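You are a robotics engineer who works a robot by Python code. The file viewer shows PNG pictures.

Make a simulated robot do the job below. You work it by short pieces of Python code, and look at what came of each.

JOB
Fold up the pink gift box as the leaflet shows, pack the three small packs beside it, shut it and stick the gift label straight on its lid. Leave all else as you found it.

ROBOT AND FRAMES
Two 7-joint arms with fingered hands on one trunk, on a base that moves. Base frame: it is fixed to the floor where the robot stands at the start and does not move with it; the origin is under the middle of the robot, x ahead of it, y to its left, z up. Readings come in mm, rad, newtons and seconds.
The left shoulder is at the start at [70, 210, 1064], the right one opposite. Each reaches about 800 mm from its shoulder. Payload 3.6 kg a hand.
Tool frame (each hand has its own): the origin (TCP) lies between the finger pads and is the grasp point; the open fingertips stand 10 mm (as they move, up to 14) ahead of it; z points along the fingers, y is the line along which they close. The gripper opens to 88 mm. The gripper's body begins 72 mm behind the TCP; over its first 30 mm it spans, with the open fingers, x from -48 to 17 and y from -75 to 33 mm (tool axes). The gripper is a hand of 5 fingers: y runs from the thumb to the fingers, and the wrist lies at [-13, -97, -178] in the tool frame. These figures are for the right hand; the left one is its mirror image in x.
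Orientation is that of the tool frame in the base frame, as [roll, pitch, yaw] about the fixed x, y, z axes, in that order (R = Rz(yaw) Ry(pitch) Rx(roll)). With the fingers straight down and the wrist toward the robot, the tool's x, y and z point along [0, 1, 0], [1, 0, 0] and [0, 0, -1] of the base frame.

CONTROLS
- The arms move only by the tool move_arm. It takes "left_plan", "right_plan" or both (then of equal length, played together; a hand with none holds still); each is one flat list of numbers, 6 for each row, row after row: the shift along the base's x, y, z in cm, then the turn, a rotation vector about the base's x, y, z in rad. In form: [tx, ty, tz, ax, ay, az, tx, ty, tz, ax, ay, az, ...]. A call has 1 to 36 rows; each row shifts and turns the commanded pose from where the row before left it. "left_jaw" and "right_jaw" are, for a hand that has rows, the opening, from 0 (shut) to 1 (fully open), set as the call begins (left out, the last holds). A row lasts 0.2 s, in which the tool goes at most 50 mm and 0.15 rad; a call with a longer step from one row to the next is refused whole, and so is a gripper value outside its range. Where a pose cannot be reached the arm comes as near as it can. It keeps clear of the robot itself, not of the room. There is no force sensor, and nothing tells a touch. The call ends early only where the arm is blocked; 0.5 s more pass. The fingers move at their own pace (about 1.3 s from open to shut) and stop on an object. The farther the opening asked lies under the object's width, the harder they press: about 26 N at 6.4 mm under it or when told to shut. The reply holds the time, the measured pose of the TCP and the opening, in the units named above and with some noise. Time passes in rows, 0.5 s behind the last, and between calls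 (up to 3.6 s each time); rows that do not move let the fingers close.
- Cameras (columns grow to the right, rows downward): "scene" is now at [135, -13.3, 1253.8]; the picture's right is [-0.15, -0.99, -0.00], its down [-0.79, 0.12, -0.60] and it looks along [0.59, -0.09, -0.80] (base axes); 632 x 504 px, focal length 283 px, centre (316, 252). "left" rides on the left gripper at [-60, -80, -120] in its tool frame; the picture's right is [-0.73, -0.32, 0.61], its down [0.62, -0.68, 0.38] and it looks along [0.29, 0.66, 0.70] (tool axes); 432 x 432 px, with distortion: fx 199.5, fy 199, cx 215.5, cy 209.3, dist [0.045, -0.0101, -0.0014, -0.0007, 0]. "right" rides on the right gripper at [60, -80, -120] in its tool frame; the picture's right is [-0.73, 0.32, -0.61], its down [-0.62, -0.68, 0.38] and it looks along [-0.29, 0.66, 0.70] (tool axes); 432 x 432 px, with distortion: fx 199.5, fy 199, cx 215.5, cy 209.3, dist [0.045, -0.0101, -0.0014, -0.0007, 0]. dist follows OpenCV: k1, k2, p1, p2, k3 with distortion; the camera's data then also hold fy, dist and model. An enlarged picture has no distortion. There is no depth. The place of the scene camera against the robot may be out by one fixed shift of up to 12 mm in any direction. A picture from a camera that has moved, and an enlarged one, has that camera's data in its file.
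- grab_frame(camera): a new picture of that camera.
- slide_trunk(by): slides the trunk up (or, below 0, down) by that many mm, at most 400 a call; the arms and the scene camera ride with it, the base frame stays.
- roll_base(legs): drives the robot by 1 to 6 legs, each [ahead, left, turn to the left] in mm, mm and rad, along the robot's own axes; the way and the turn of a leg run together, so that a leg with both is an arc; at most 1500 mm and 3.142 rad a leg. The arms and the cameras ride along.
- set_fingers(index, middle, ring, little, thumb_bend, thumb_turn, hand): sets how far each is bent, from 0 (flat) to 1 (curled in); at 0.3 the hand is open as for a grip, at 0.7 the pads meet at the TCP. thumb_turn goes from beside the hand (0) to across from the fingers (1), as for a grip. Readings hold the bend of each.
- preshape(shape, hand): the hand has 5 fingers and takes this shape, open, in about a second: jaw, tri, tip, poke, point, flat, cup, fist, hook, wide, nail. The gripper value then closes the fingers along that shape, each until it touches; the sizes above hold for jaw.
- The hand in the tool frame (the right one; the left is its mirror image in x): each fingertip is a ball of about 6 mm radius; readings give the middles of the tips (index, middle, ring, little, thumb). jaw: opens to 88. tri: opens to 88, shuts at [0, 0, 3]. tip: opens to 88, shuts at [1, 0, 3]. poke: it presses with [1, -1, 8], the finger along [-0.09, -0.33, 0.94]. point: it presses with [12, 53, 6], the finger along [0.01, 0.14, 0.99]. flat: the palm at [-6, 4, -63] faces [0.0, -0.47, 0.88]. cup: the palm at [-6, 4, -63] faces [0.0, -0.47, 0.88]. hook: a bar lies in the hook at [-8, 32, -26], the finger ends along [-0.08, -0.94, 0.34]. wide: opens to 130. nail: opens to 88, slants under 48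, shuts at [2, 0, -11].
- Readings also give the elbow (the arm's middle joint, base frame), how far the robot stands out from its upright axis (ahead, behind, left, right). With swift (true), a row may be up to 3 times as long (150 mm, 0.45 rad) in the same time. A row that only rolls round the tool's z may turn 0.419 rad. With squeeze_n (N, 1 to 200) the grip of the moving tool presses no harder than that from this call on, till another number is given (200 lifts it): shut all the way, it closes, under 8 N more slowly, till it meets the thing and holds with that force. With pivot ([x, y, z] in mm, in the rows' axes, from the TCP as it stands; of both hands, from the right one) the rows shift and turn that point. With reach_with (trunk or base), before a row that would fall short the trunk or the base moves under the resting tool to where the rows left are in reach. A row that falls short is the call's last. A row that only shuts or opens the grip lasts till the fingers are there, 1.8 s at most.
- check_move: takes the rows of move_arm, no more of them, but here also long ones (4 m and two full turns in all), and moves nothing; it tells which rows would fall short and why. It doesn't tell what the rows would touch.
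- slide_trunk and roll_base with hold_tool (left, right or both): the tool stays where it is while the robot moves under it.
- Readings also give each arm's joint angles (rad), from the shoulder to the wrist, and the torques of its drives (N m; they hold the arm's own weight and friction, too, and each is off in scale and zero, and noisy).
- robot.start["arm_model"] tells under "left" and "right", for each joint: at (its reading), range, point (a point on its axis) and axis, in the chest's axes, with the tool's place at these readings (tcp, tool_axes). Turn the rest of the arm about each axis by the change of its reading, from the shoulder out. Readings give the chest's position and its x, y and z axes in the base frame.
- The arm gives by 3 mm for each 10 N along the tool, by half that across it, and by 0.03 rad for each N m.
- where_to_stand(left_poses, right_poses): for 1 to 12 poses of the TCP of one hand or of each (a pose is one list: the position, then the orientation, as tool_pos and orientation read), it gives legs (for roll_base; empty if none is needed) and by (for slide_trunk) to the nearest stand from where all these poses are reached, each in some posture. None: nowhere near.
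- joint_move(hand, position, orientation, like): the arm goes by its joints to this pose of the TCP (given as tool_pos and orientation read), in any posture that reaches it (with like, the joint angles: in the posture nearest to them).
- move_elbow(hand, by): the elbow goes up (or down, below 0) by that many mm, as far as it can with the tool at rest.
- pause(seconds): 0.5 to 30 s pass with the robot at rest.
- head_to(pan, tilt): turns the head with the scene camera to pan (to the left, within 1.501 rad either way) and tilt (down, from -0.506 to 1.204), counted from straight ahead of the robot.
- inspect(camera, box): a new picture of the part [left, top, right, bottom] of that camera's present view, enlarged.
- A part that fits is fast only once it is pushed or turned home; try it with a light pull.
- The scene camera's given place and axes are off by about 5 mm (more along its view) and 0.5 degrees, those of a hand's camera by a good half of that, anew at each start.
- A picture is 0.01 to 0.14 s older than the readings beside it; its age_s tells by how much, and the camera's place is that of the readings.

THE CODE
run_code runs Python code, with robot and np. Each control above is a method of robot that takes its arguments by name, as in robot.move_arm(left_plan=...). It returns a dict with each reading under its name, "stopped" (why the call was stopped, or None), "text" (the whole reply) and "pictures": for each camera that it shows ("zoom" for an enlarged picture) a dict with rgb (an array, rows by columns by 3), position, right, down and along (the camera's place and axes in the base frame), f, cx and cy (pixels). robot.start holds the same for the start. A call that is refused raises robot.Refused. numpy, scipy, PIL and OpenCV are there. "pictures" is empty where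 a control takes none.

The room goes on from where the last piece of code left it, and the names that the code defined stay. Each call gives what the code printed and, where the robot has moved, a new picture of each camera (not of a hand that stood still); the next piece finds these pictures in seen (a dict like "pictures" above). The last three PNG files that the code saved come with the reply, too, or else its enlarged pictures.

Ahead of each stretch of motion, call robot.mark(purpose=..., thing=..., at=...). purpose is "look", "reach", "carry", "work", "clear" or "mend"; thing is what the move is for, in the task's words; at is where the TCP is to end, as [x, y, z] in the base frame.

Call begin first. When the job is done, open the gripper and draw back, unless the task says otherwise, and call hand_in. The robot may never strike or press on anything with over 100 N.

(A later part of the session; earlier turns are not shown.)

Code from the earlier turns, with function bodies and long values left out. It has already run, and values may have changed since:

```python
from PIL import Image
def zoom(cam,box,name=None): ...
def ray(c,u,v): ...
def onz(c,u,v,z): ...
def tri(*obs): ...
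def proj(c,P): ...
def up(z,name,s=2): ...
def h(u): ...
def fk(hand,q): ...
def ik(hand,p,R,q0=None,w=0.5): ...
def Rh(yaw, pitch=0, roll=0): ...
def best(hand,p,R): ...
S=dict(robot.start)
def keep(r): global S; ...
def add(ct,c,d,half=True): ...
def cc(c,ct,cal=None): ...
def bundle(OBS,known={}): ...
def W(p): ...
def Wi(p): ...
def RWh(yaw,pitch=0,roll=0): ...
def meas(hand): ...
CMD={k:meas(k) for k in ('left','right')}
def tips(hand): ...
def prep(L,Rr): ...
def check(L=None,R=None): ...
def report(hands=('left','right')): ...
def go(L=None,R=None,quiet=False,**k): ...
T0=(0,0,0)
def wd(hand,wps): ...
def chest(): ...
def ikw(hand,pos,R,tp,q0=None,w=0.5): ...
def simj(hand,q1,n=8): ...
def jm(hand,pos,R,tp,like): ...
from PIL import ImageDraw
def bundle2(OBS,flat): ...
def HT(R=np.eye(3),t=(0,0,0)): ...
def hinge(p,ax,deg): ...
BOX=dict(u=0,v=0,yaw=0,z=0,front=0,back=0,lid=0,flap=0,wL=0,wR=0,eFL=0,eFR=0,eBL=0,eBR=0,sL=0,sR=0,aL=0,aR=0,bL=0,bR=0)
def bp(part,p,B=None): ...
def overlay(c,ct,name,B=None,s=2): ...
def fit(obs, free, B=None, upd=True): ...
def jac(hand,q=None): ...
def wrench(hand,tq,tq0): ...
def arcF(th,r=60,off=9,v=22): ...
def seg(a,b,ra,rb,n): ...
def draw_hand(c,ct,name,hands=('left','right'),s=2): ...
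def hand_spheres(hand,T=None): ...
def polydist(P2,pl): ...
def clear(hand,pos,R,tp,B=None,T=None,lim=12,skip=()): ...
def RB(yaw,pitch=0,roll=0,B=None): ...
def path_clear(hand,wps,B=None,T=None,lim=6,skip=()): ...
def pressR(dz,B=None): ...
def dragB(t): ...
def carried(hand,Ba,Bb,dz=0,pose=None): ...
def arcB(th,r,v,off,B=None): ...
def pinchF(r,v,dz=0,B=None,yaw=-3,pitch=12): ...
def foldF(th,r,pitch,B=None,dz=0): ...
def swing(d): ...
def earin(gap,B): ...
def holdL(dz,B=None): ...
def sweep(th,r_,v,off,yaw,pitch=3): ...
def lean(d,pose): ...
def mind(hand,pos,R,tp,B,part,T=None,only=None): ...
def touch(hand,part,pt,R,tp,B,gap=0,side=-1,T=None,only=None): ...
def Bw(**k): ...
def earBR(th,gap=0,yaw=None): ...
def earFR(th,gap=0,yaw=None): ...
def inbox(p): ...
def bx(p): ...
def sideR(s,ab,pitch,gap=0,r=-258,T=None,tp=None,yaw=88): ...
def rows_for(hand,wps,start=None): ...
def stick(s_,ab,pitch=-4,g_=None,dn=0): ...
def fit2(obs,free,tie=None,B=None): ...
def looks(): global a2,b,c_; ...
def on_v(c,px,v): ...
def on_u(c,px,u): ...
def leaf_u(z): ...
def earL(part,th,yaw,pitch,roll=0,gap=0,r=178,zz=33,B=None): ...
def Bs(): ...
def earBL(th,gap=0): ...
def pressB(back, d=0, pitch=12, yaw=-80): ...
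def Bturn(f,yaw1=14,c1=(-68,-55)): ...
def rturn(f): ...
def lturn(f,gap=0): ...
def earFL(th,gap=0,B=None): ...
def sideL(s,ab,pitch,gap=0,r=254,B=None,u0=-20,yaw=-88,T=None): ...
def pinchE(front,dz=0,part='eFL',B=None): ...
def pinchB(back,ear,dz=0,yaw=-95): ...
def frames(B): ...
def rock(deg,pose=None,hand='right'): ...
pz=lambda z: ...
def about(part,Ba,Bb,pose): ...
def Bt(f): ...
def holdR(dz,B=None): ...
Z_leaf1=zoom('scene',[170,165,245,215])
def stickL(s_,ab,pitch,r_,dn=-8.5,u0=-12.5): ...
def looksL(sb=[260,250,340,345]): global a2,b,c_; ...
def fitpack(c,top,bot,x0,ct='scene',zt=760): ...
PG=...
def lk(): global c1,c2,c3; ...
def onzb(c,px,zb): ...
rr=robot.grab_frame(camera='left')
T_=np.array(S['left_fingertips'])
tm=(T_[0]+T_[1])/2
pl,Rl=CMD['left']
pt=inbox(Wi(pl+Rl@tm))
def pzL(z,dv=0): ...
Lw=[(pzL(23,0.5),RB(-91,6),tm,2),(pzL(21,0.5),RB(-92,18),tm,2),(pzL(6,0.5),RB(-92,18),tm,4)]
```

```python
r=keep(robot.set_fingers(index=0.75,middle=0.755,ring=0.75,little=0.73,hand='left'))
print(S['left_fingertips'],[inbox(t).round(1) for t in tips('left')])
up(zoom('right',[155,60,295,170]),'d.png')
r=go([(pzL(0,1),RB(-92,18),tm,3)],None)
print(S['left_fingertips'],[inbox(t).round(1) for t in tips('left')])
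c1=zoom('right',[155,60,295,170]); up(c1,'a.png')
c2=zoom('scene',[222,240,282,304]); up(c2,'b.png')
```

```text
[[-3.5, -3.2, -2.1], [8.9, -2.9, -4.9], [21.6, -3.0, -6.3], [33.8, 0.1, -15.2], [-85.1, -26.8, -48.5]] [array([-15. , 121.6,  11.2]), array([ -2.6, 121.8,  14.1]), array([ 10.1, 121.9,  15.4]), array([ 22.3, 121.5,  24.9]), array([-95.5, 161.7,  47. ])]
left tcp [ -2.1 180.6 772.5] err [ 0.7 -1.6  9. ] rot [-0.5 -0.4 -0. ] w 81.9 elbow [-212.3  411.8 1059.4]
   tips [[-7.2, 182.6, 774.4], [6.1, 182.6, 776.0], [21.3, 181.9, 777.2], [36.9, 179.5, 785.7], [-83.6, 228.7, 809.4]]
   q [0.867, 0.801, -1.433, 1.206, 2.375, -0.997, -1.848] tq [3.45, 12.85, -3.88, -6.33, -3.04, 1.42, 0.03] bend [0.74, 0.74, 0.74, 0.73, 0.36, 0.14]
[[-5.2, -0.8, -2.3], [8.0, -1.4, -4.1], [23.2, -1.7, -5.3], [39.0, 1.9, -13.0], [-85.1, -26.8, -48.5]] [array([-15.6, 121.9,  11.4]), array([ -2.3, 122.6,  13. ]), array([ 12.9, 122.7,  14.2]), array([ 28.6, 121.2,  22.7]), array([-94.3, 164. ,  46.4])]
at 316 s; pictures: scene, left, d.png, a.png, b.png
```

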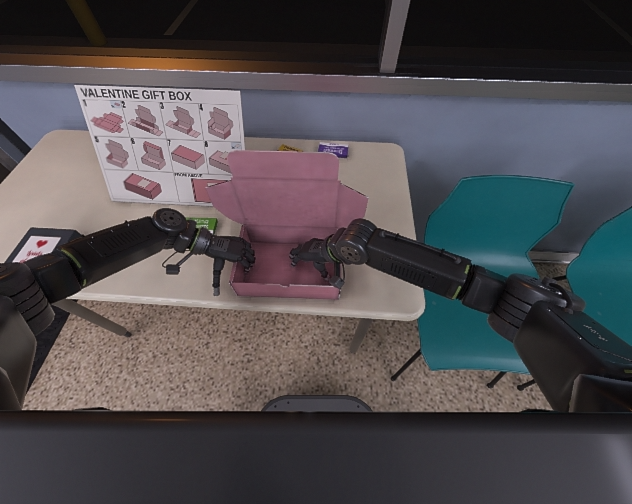

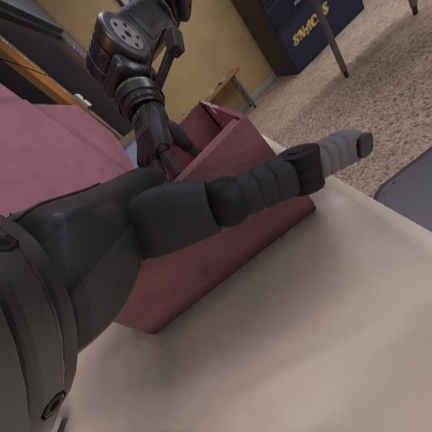

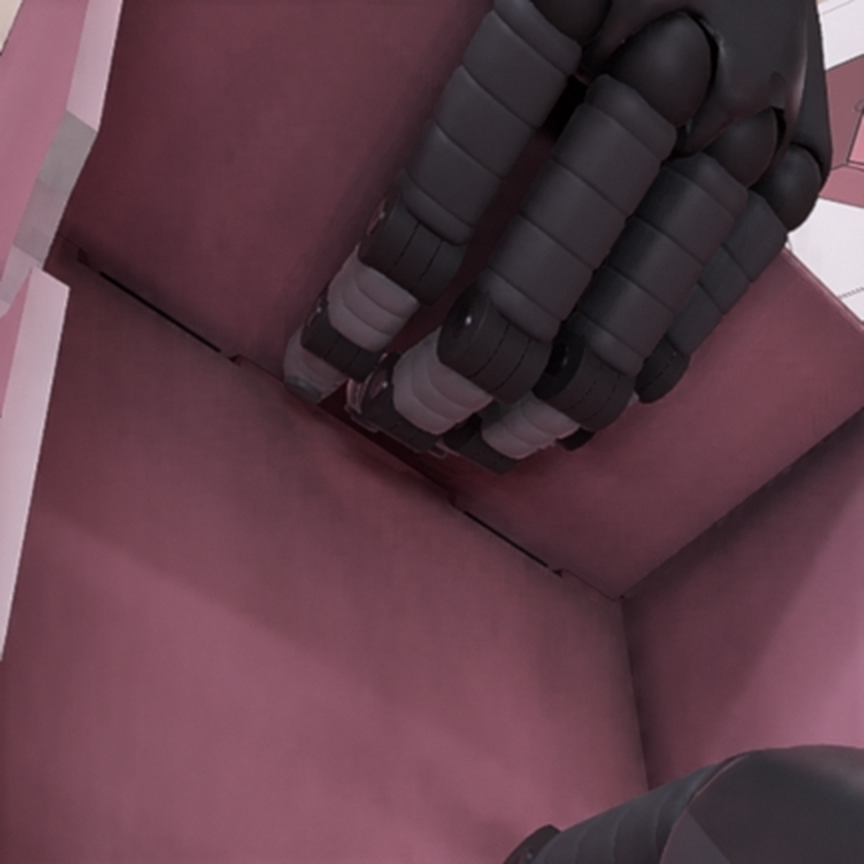

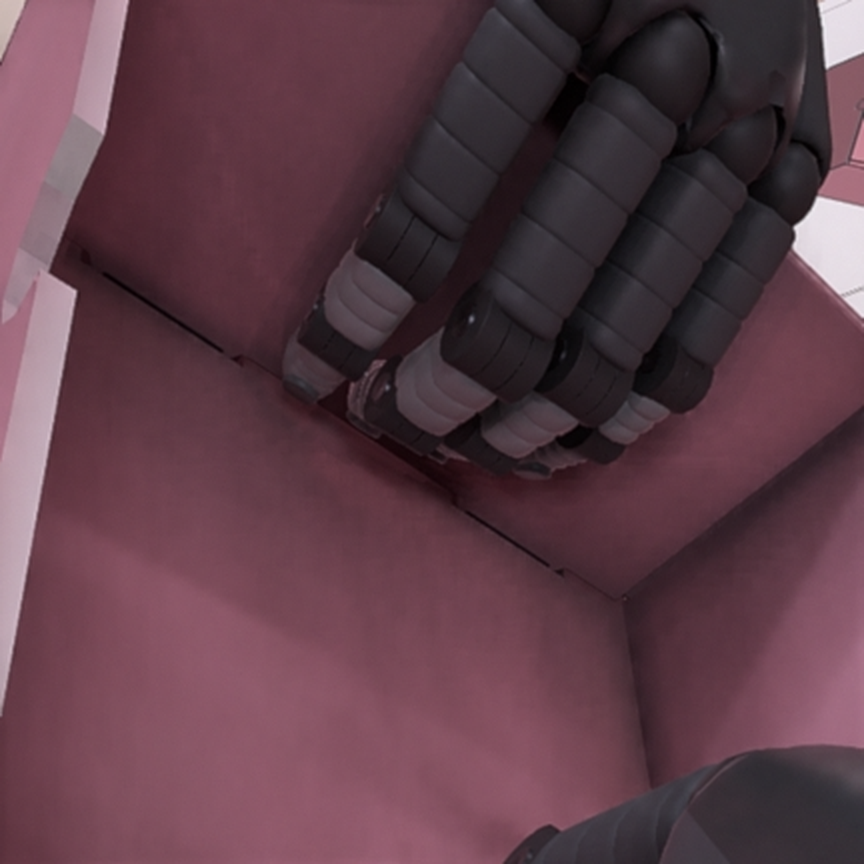

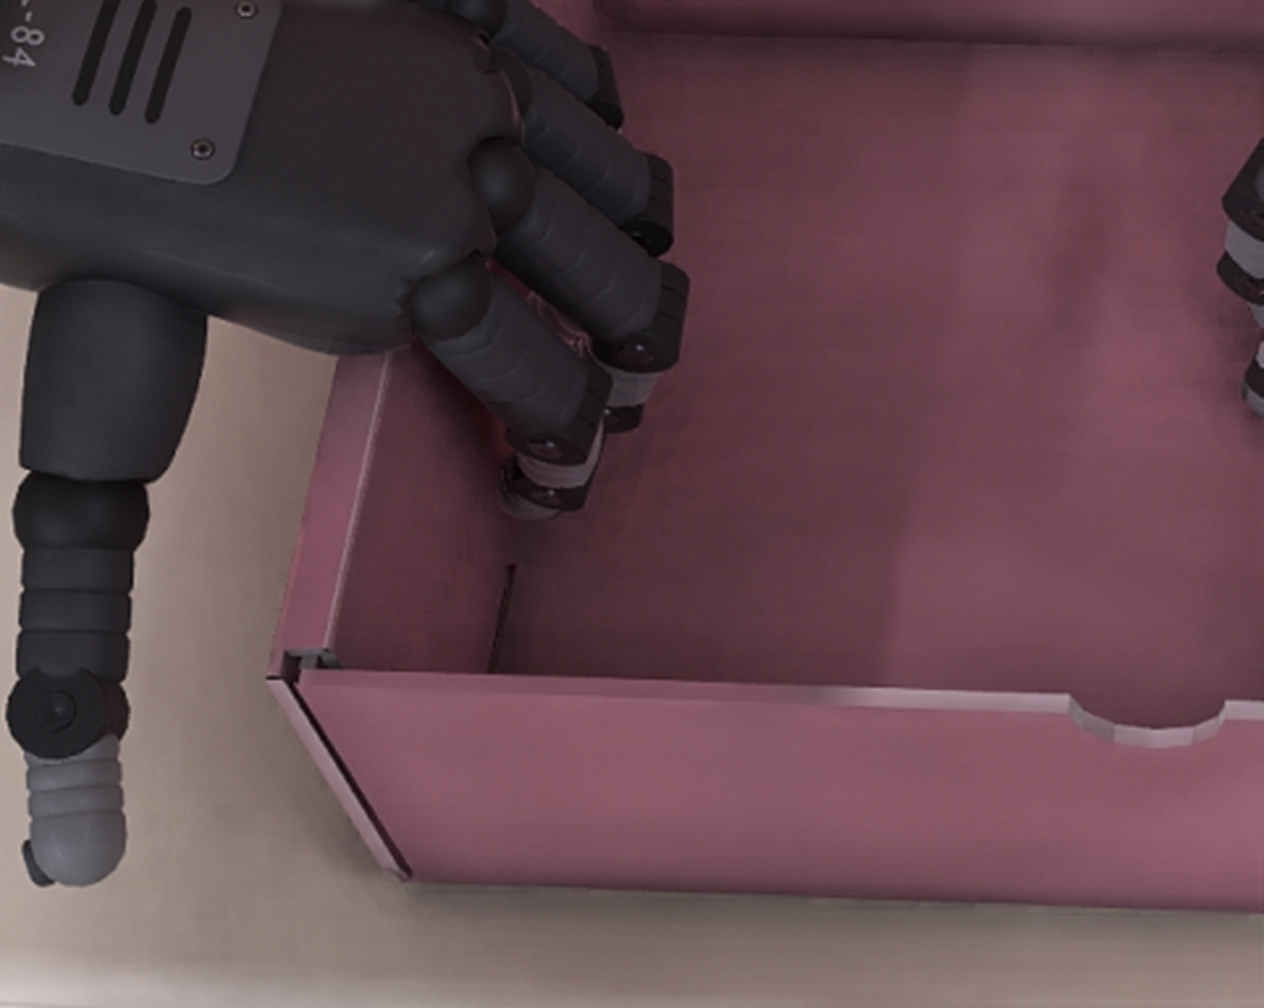

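```python
up(zoom('right',[215,112,265,162]),'a.png'); up(zoom('right',[160,82,210,132]),'b.png')
z=zoom('scene',[220,270,260,302]); z2=zoom('scene',[315,270,355,302])
im=Image.new('RGB',(1264,504)); im.paste(Image.fromarray(z['rgb']),(0,0)); im.paste(Image.fromarray(z2['rgb']),(632,0)); im.save('c.png')
```

```text
at 316 s; pictures: a.png, b.png, c.png
```

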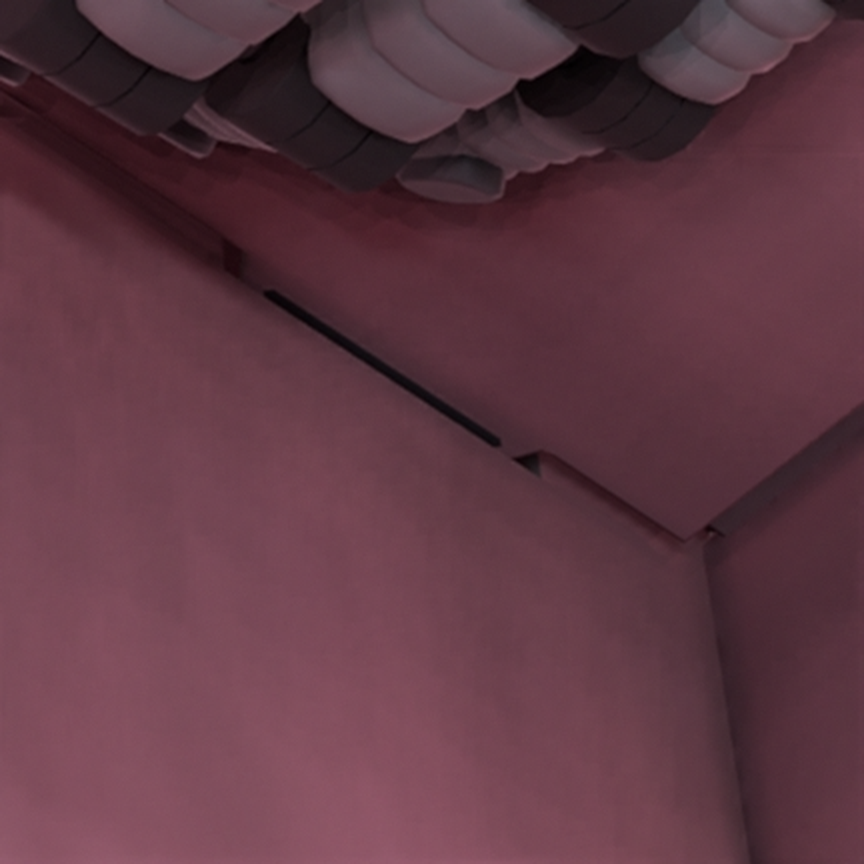

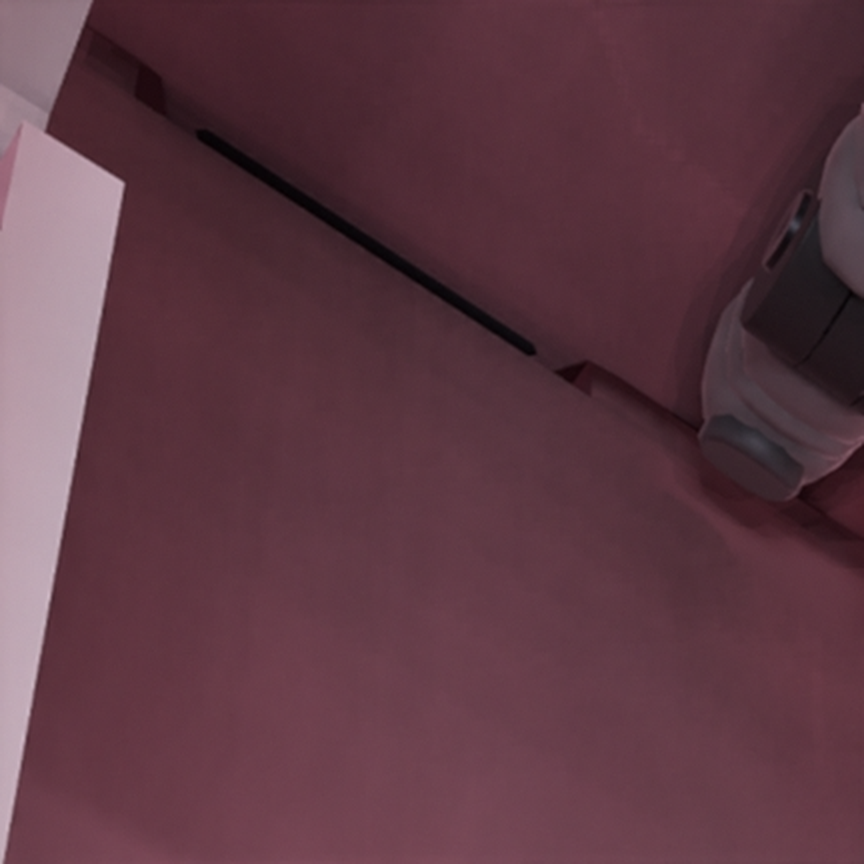

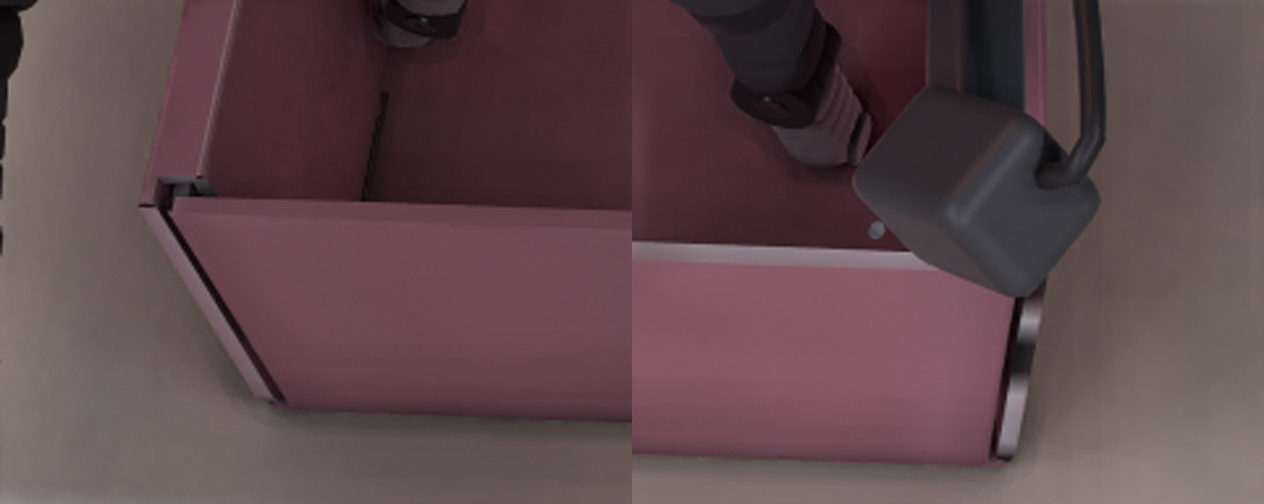

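```python
up(zoom('right',[110,325,210,425]),'a.png'); up(zoom('right',[200,310,300,410]),'b.png')
print(wrench('left',S['left_joint torques'],[11.2,7.5,3.2,-0.5,0.2,0.3,0.1]))
```

```text
[ 0.4 -8.  20.6  0.2 -0.  -0.3]
at 316 s; pictures: a.png, b.png
```

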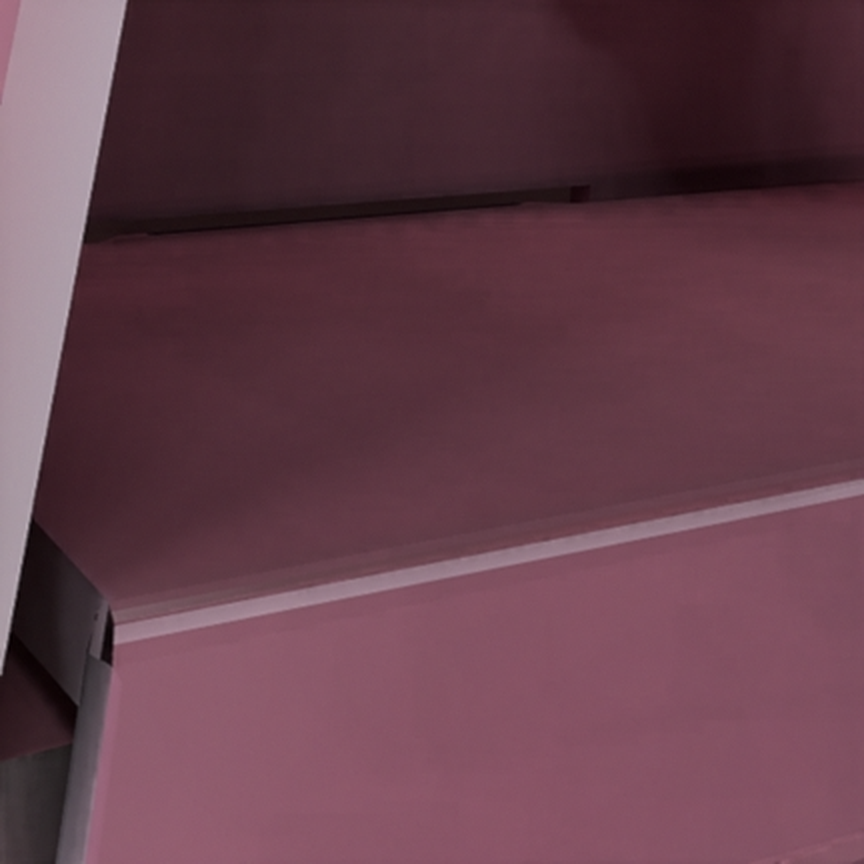

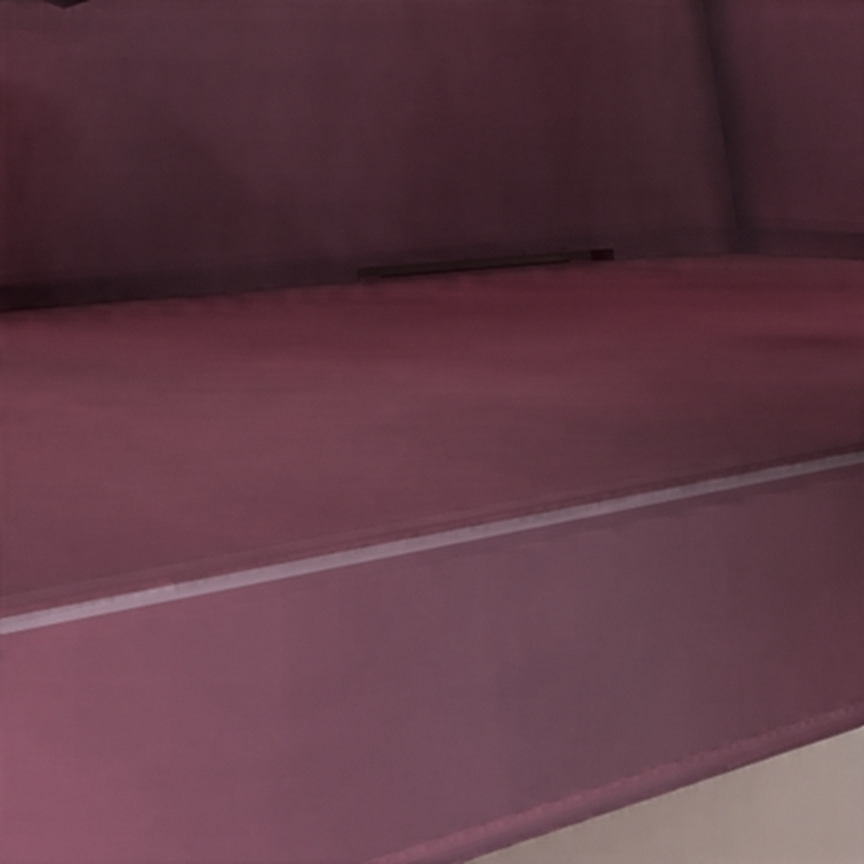

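```python
r=go([(pzL(-6,0.5),RB(-92,18),tm,3)],None)
print(wrench('left',S['left_joint torques'],[11.2,7.5,3.2,-0.5,0.2,0.3,0.1]))
print(S['left_fingertips'],[inbox(t).round(1) for t in tips('left')])
def lk2():
    up(zoom('right',[205,102,275,172]),'a.png'); up(zoom('right',[155,77,225,147]),'b.png')
    up(zoom('scene',[220,262,270,302]),'c.png')
lk2()
```

```text
left tcp [ -1.7 180.4 772.5] err [ 1.1 -1.4 15. ] rot [-0.2 -0.6  0.2] w 81.9 elbow [-207.7  410.4 1065.1]
   tips [[-5.2, 182.6, 775.1], [7.1, 181.3, 776.0], [20.5, 182.4, 778.5], [37.7, 179.4, 786.1], [-83.5, 228.0, 809.4]]
   q [0.887, 0.798, -1.468, 1.199, 2.4, -0.984, -1.861] tq [-1.36, 12.76, -6.98, -8.4, -4.36, 2.21, -0.32] bend [0.74, 0.75, 0.74, 0.72, 0.36, 0.14]
[-1.1 -8.3 33.7  0.6  0.  -0.1]
[[-3.6, -1.0, -3.1], [8.8, -0.5, -3.8], [22.1, -1.9, -6.7], [39.5, 1.9, -13.3], [-85.1, -26.8, -48.5]] [array([-13.6, 122. ,  12.1]), array([ -1.2, 121.4,  13. ]), array([ 12.1, 123.2,  15.5]), array([ 29.4, 121.1,  23.1]), array([-94.2, 163.3,  46.4])]
at 317 s; pictures: scene, a.png, b.png, c.png
```

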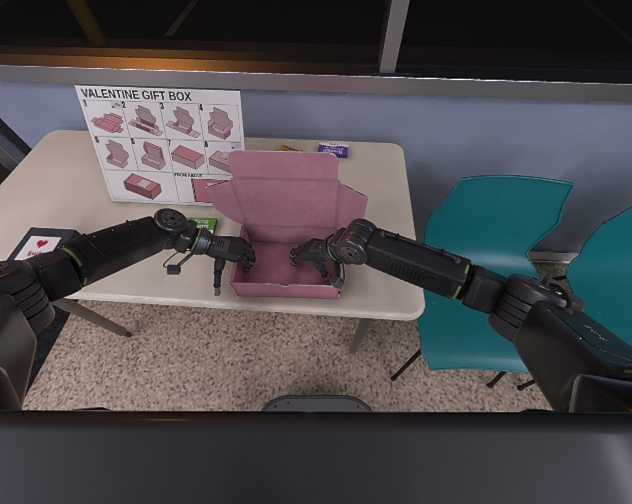

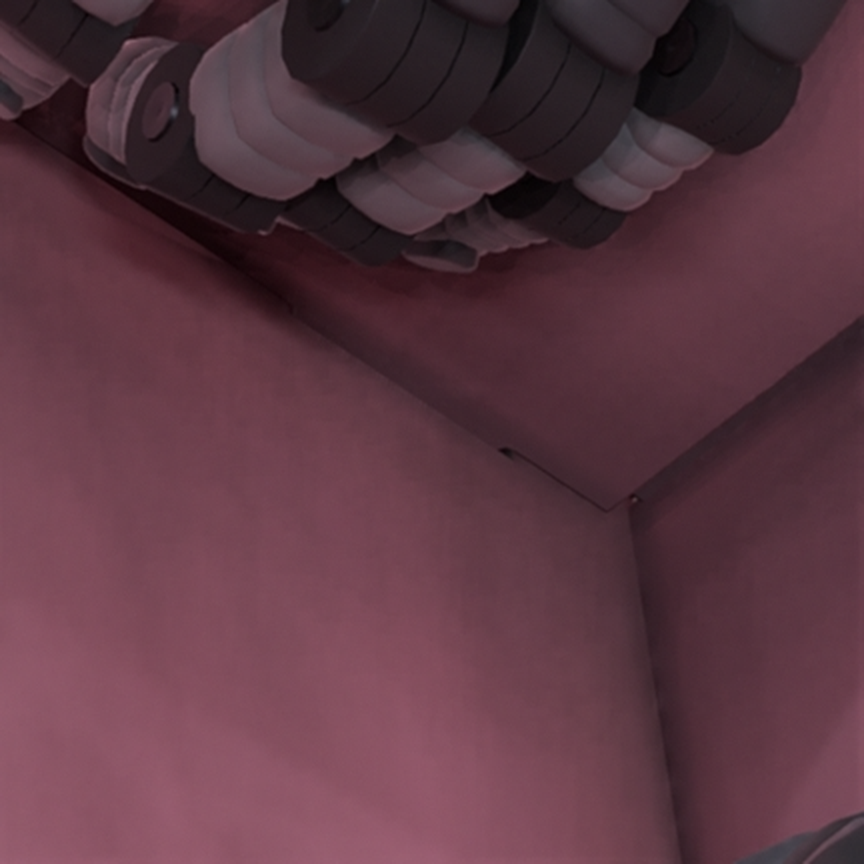

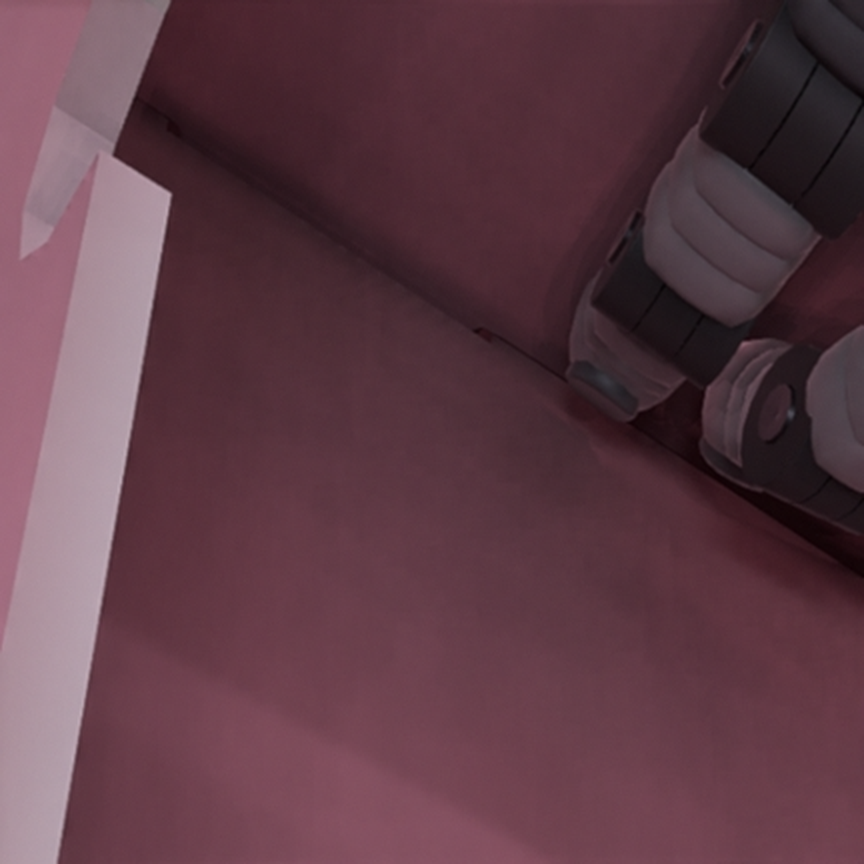

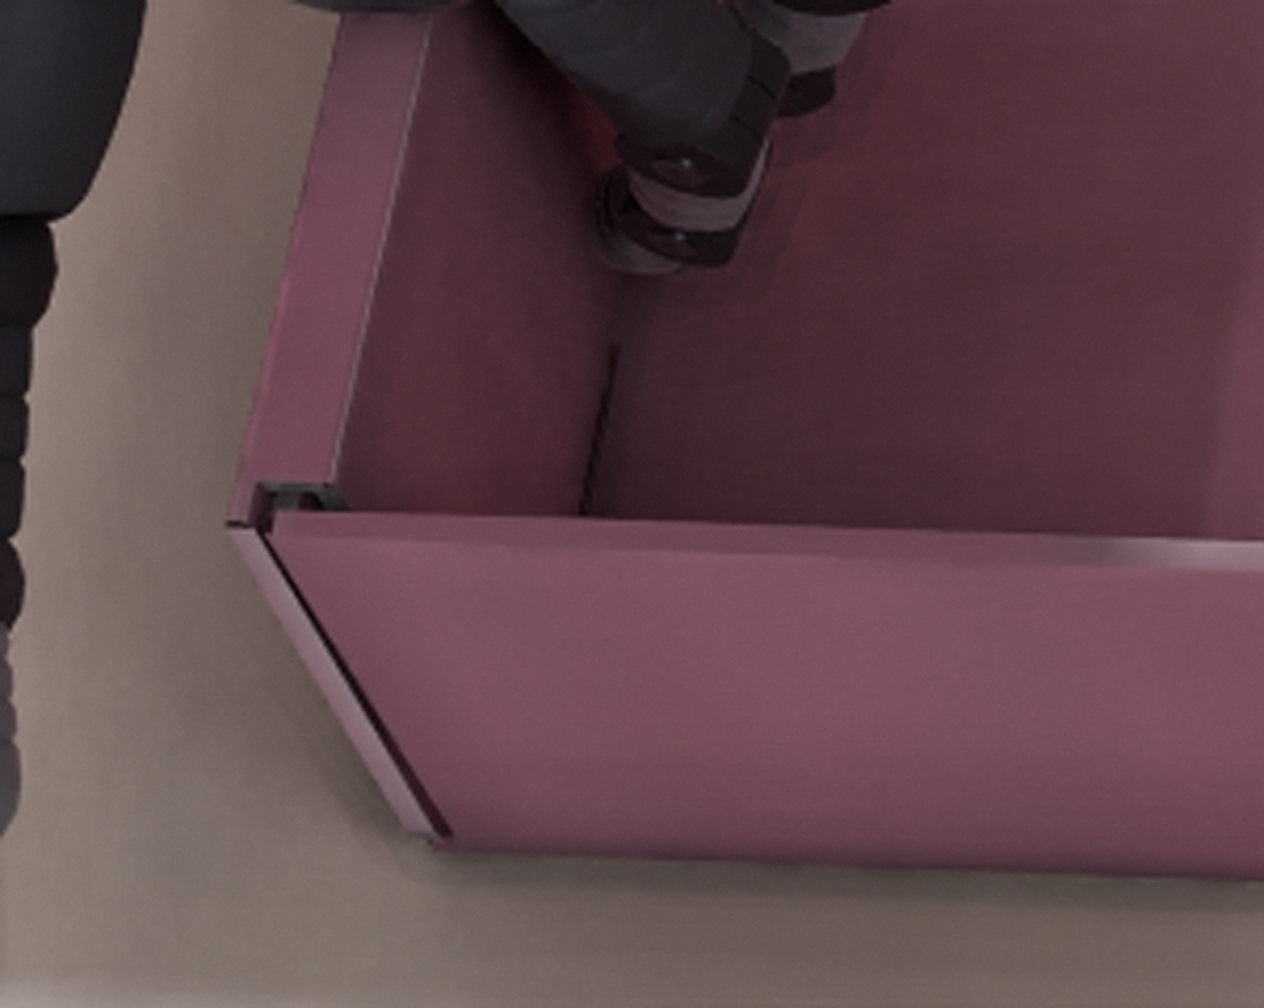

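```python
z=zoom('scene',[160,110,400,340]); up(z,'z.png'); BOX.update(v=67,u=4,front=90.5,back=89,lid=-1.5,wR=17,eFL=90); overlay(z,'scene','a.png')
PGp=np.array([PG[0],PG[1],770.5]); RG=RWh(PG[2],0,-5); TG=np.array([4,0,0.])
TJo_L=np.array([[-5,44,3],[9,45,3],[23,45,0],[36,43,-15],[0,-45,1.]])
pl,Rl=CMD['left']; print(inbox(Wi(pl+Rl@tm)))
Lw=[(bx((-12,106,16)),RB(-92,18),tm,2),(bx((-12,112,50)),RB(-90,12),T0,1),(bx((-14,125,98)),RB(-82,6),T0,1),(np.array([-5,260,875.]),RWh(-50,2,-2),T0,3),(np.array([70,335,850.]),RWh(-14,0,-5),TG,3),(PGp+[-4,2,42],RG,TG,2)]
pr,Rr=CMD['right']
Rw=[(Wi(pr),Rr,T0,4),(Wi(pr)+[-3,-2,40],Rr,T0,1),(Wi(pr)+[-12,-10,92],RWh(43),T0,2),(np.array([-55,-90,880.]),RWh(34),T0,2),(np.array([-45,-200,880.]),RWh(20),T0,3),(np.array([-10,-255,880.]),RWh(8),T0,2)]
path_clear('left',Lw,T=TJo_L,lim=10); path_clear('right',Rw,lim=10); check(Lw,Rw); print(wd('left',Lw),wd('right',Rw))
print(clear('left',PGp,RG,TG,T=TJo_L,lim=30))
TJg=np.array([[-5,34,5],[9,35,5],[23,35,2],[36,33,-12],[0,-35,3.]])
for v_ in (50,55,60,65): print(v_,clear('left',bx((0,v_,10.5)),RB(-90,0,-5),TG,T=TJg,lim=12))
```

```text
[-12.4 107.6  -6. ]
   left 1 {'base:f0': 9.9, 'eFL:f0': 9.0, 'eFL:palm': 1.0, 'eBL:palm': -1.5, 'eBL:f3': 1.8, 'sL:f1': 6.7, 'sL:f2': 3.2, 'sL:f0': 3.6, 'sL:palm': -12.1, 'sL:f3': -2.0, 'aL:f1': -0.6, 'aL:f2': -3.4, 'aL:f0': -3.6, 'aL:palm': -14.0, 'aL:f3': -7.1, 'bL:f1': -0.4, 'bL:f2': -1.3, 'bL:f0': -2.5, 'bL:palm': -9.4, 'bL:f3': -7.5, 'table:thumb': -6.7}
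   left 2 {'eBL:palm': 8.4, 'eBL:f3': 9.7, 'sL:palm': -1.5, 'sL:f3': 6.4, 'aL:f1': 8.7, 'aL:f2': 6.7, 'aL:f0': 5.7, 'aL:palm': -4.1, 'aL:f3': -0.0, 'bL:f2': 7.1, 'bL:f0': 5.7, 'bL:palm': -1.1, 'bL:f3': -0.1, 'table:thumb': -2.6}
   right 1 {'base:f1': -4.9, 'base:f2': -3.3, 'base:f0': -4.7, 'base:thumb': -6.3, 'table:f1': -2.4, 'table:f2': -0.8, 'table:f0': -2.2, 'table:thumb': -3.8}
   right 2 {'base:f1': -4.9, 'base:f2': -3.3, 'base:f0': -4.7, 'base:thumb': -6.3, 'table:f1': -2.4, 'table:f2': -0.8, 'table:f0': -2.2, 'table:thumb': -3.8}
   right 3 {'base:f1': -4.9, 'base:f2': -3.3, 'base:f0': -4.7, 'base:thumb': -6.3, 'table:f1': -2.4, 'table:f2': -0.8, 'table:f0': -2.2, 'table:thumb': -3.8}
   right 4 {'base:f1': -4.9, 'base:f2': -3.3, 'base:f0': -4.7, 'base:thumb': -6.3, 'table:f1': -2.4, 'table:f2': -0.8, 'table:f0': -2.2, 'table:thumb': -3.8}
17 rows: every row is in reach
left fingertips at the last pose, as now bent (base frame): [[649.0, -86.0, 815.0], [646.0, -72.0, 815.0], [644.0, -59.0, 817.0], [642.0, -41.0, 822.0], [638.0, -165.0, 868.0]]
right fingertips at the last pose, as now bent (base frame): [[674.0, -672.0, 875.0], [685.0, -684.0, 875.0], [684.0, -698.0, 877.0], [687.0, -711.0, 893.0], [589.0, -707.0, 874.0]]
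[531. 525. 492. 469. 448. 438. 428. 419. 411. 403. 412. 422. 433. 444. 455. 483. 511.] [468. 468. 468. 468. 443. 424. 405. 389. 362. 337. 313. 308. 306. 307. 321. 337.]
{'table:f1': 0.3, 'table:f2': 2.0, 'table:f0': 1.5, 'table:f3': 15.9, 'table:thumb': 2.7}
50 {'base:f1': -1.2, 'base:f2': 0.6, 'base:f0': 0.0, 'base:thumb': 1.2, 'table:f1': 1.3, 'table:f2': 3.1, 'table:f0': 2.5, 'table:thumb': 3.7}
55 {'base:f1': -1.2, 'base:f2': 0.6, 'base:f0': 0.0, 'base:thumb': 1.2, 'table:f1': 1.3, 'table:f2': 3.1, 'table:f0': 2.5, 'table:thumb': 3.7}
60 {'base:f1': -1.2, 'base:f2': 0.6, 'base:f0': 0.0, 'base:thumb': 1.2, 'table:f1': 1.3, 'table:f2': 3.1, 'table:f0': 2.5, 'table:thumb': 3.7}
65 {'base:f1': -1.2, 'base:f2': 0.6, 'base:f0': 0.0, 'base:thumb': 1.2, 'aL:thumb': 12.0, 'bL:thumb': 8.3, 'table:f1': 1.3, 'table:f2': 3.1, 'table:f0': 2.5, 'table:thumb': 3.7}
at 317 s; pictures: scene, z.png, a.png
```

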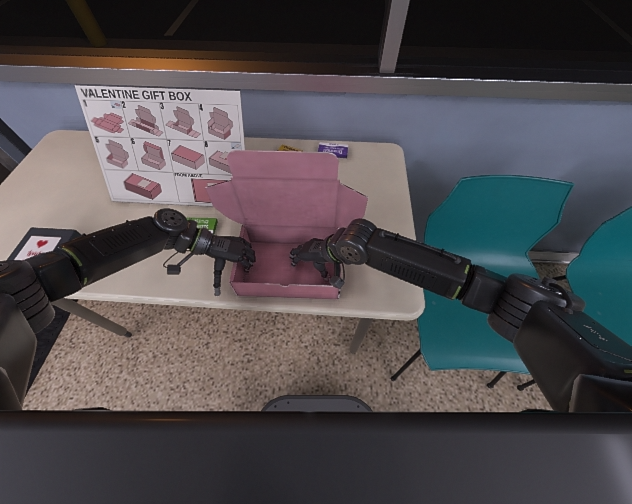

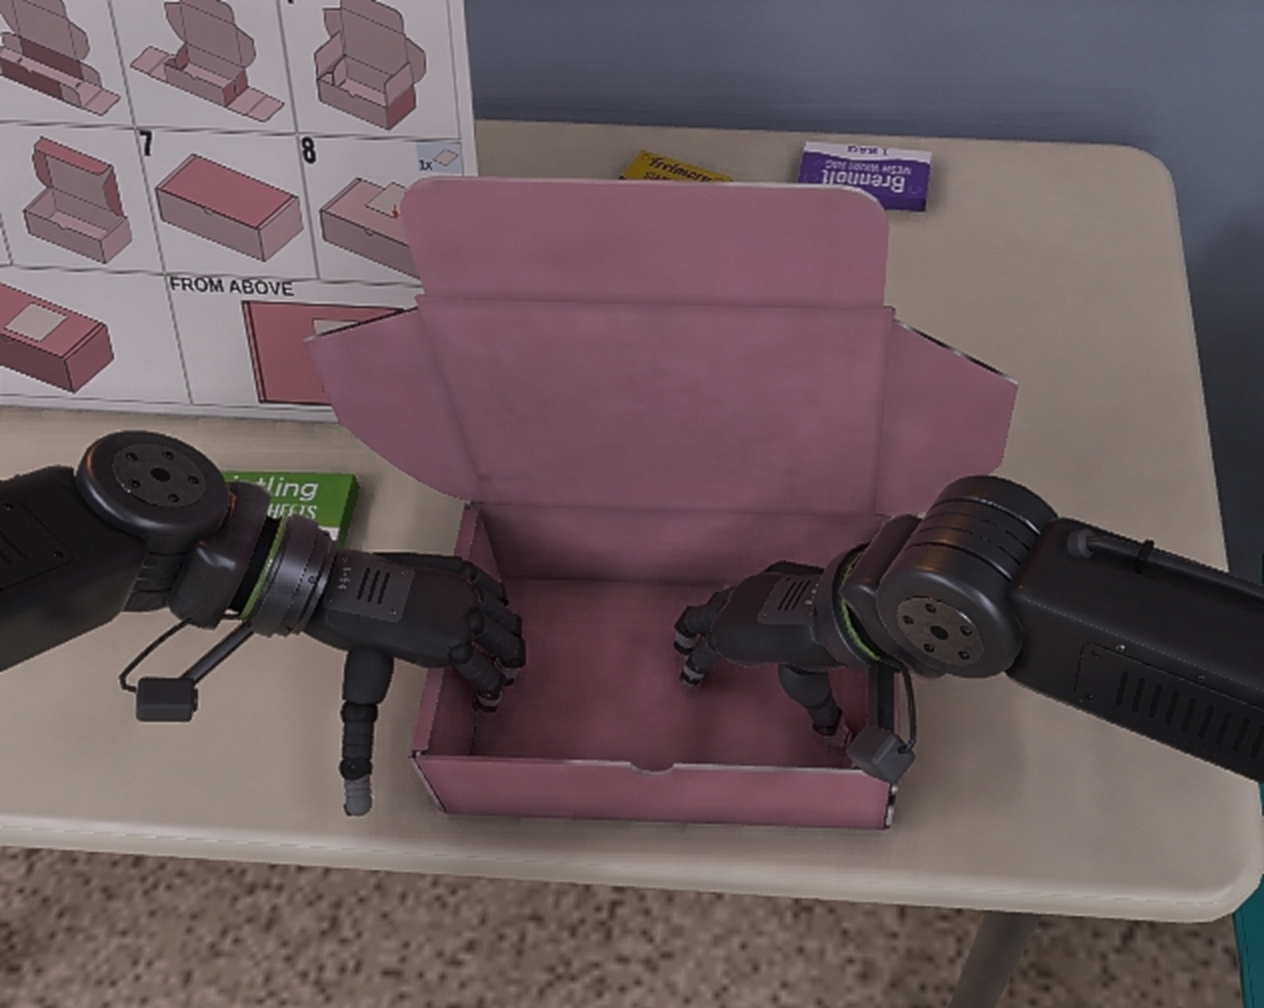

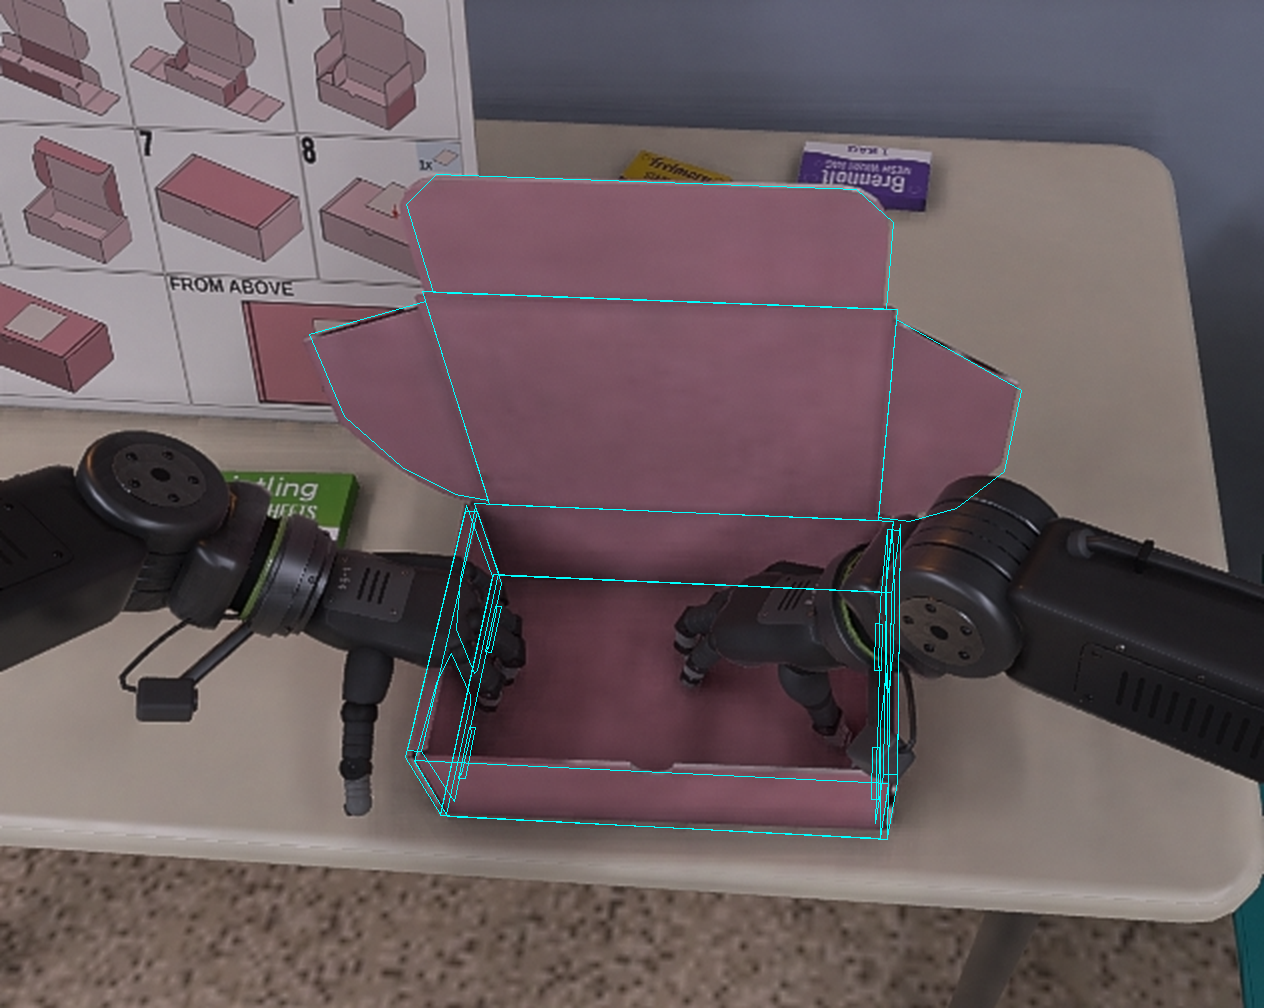

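```python
BOX.update(u=4.5,v=67,yaw=-2.4)
robot.mark(purpose='reach',thing='green pack',at=(W(PGp)-RG@TG).tolist())
r=go(Lw,Rw,left_jaw=0.6)
print(S['left_shape'],S['left_fingertips'])
def packov(c,ct,x,name,zt=760,s=2,im=None):
    if im is None: im=Image.fromarray(c['rgb']); im=im.resize((im.width*s,im.height*s),Image.LANCZOS)
    d=ImageDraw.Draw(im); c2=cc(c,ct); u,v,yaw,a,b,hh=x; cy,sy=np.cos(np.radians(yaw)),np.sin(np.radians(yaw))
    for zz in (zt,zt+hh):
        P3=np.array([W([u+cy*i*a/2-sy*j*b/2,v+sy*i*a/2+cy*j*b/2,zz]) for i,j in ((1,1),(1,-1),(-1,-1),(-1,1),(1,1))])
        d.line([tuple(x) for x in (proj(c2,P3)+0.5)*s],fill=(255,255,0),width=1)
    im.save(name); return im
cl=zoom('left',[110,110,370,370]); packov(cl,'left',PG,'b.png')
z=zoom('scene',[160,170,380,330]); overlay(z,'scene','a.png')
```

```text
left tcp [131.6 339.2 811.2] err [-0.1  1.7 -1.6] rot [-0.  -0.2  0.1] w 77.5 elbow [-213.1  449.3 1131.6]
   tips [[177.0, 332.7, 807.5], [176.9, 346.4, 807.6], [177.0, 360.8, 809.6], [178.0, 374.8, 821.9], [86.8, 339.6, 808.8]]
   q [1.169, 0.958, -1.702, 1.33, 1.051, -0.466, 0.721] tq [11.19, 5.01, 3.99, 0.42, -0.07, 0.34, 0.06] bend [0.34, 0.35, 0.35, 0.35, 0.36, 0.98]
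right tcp [ -10.7 -255.6  876.3] err [-0.7 -0.6 -3.7] rot [ 0.7  0.1 -0.1] w 88.7 elbow [-315.7 -483.6 1102.5]
   tips [[38.4, -243.3, 874.3], [40.5, -257.9, 871.9], [41.4, -271.2, 875.7], [41.9, -285.3, 891.6], [-61.7, -262.4, 875.5]]
   q [0.459, 1.19, -0.871, 2.157, 0.593, -0.997, 0.89] tq [6.38, 8.0, 5.76, 2.6, -0.35, 0.35, -0.07] bend [0.3, 0.3, 0.3, 0.3, 0.33, 0.97]
wide [[-5.1, 45.5, 4.3], [8.5, 45.1, 3.0], [22.7, 44.9, -0.2], [35.6, 45.6, -13.7], [-0.4, -44.8, 2.3]]
at 322 s; pictures: scene, right, left, b.png, a.png
```

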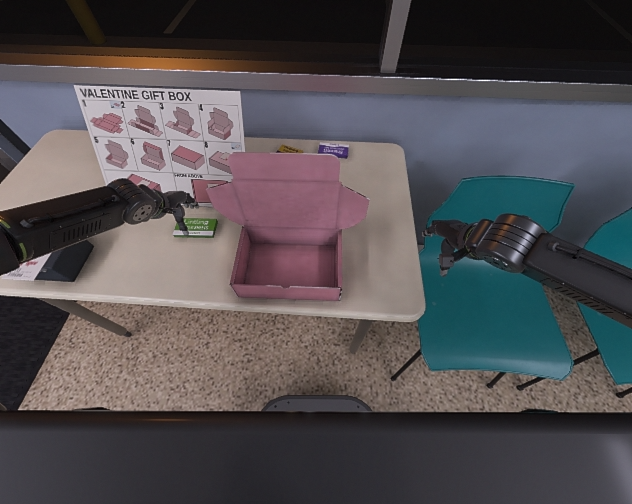

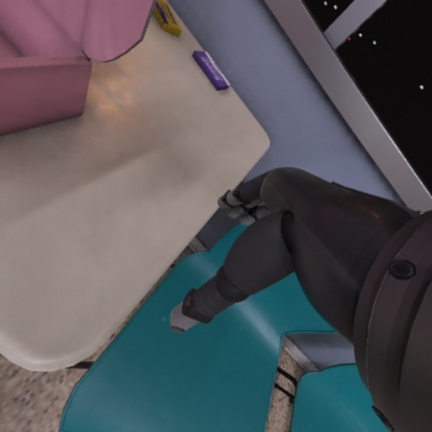

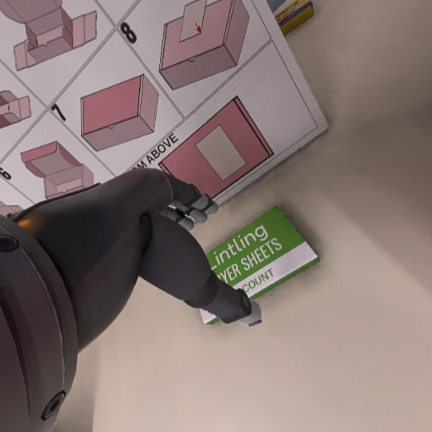

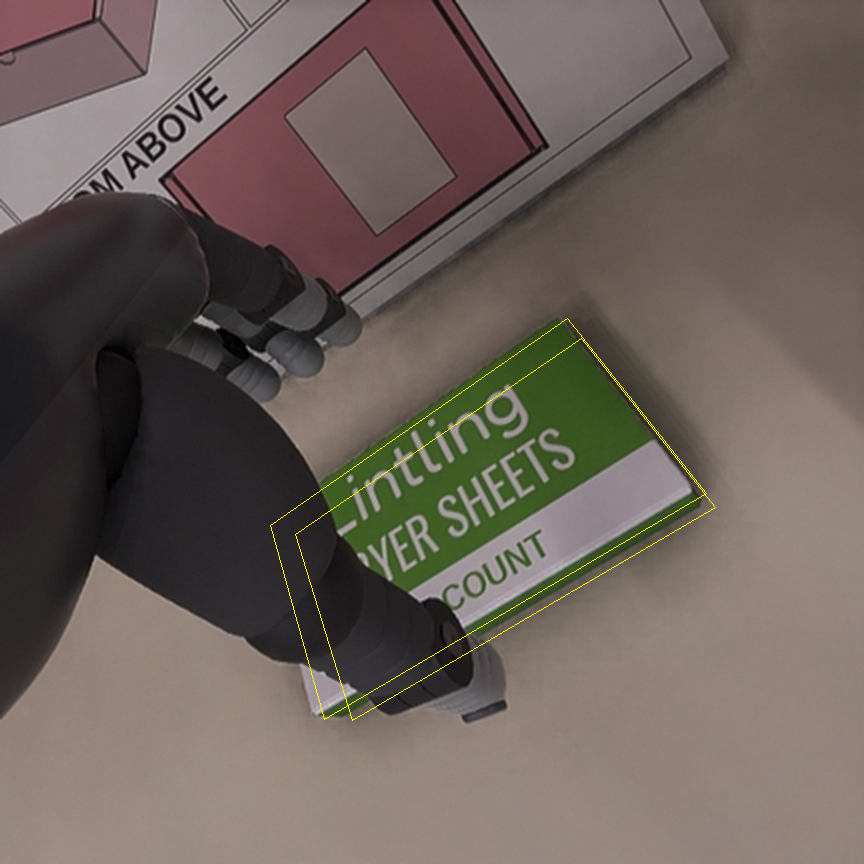

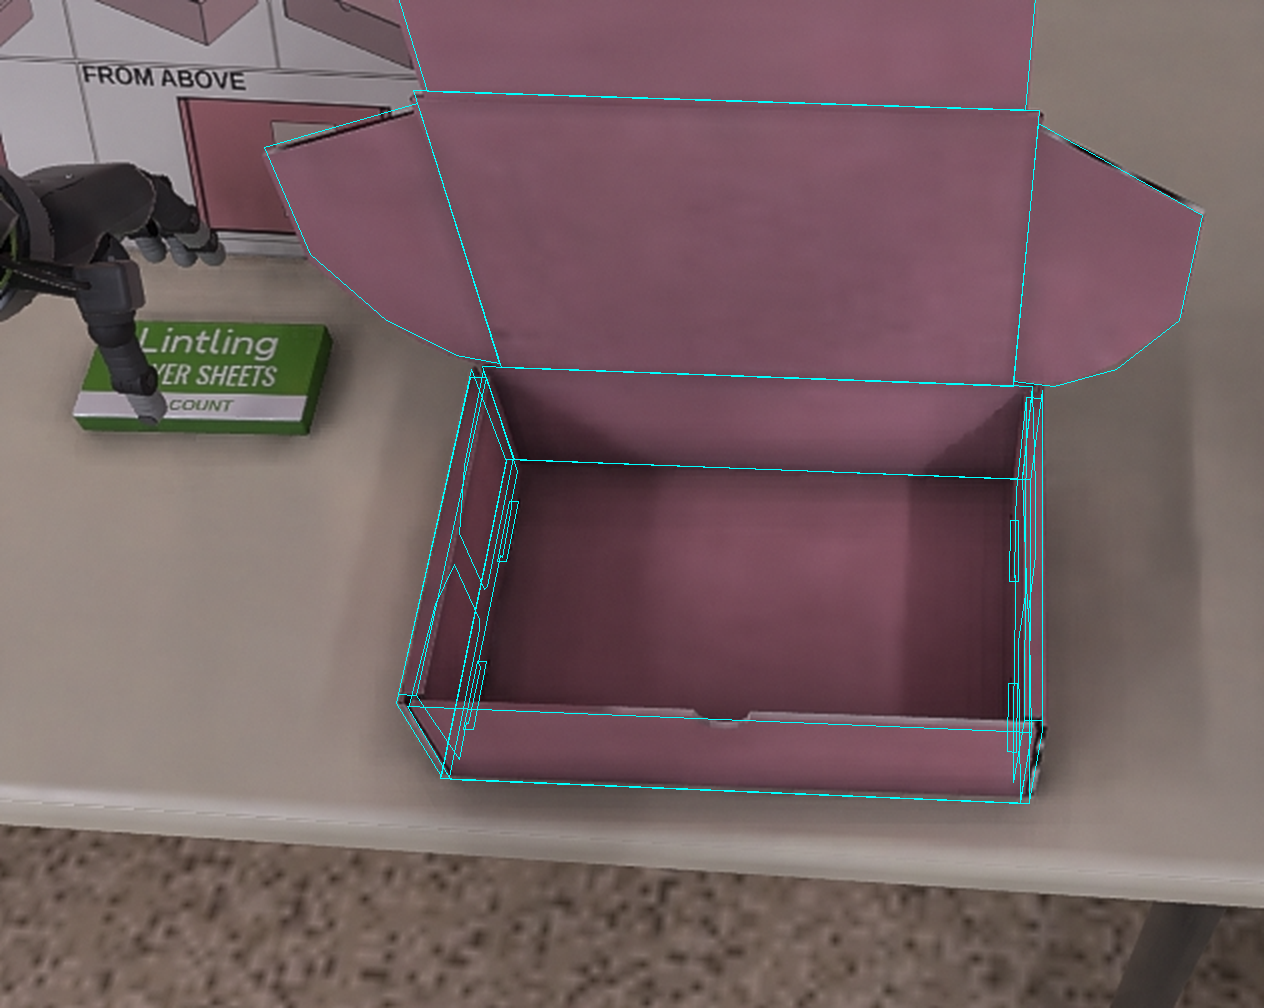

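```python
ZL_a=zoom('left',[150,80,290,220]); up(ZL_a,'a.png')
ZL_b=zoom('left',[10,0,260,210]); up(ZL_b,'b.png')
up(Z_leaf1,'c.png')
ZR_p=zoom('right',[140,0,260,120])
```

```text
at 322 s; pictures: a.png, b.png, c.png
```

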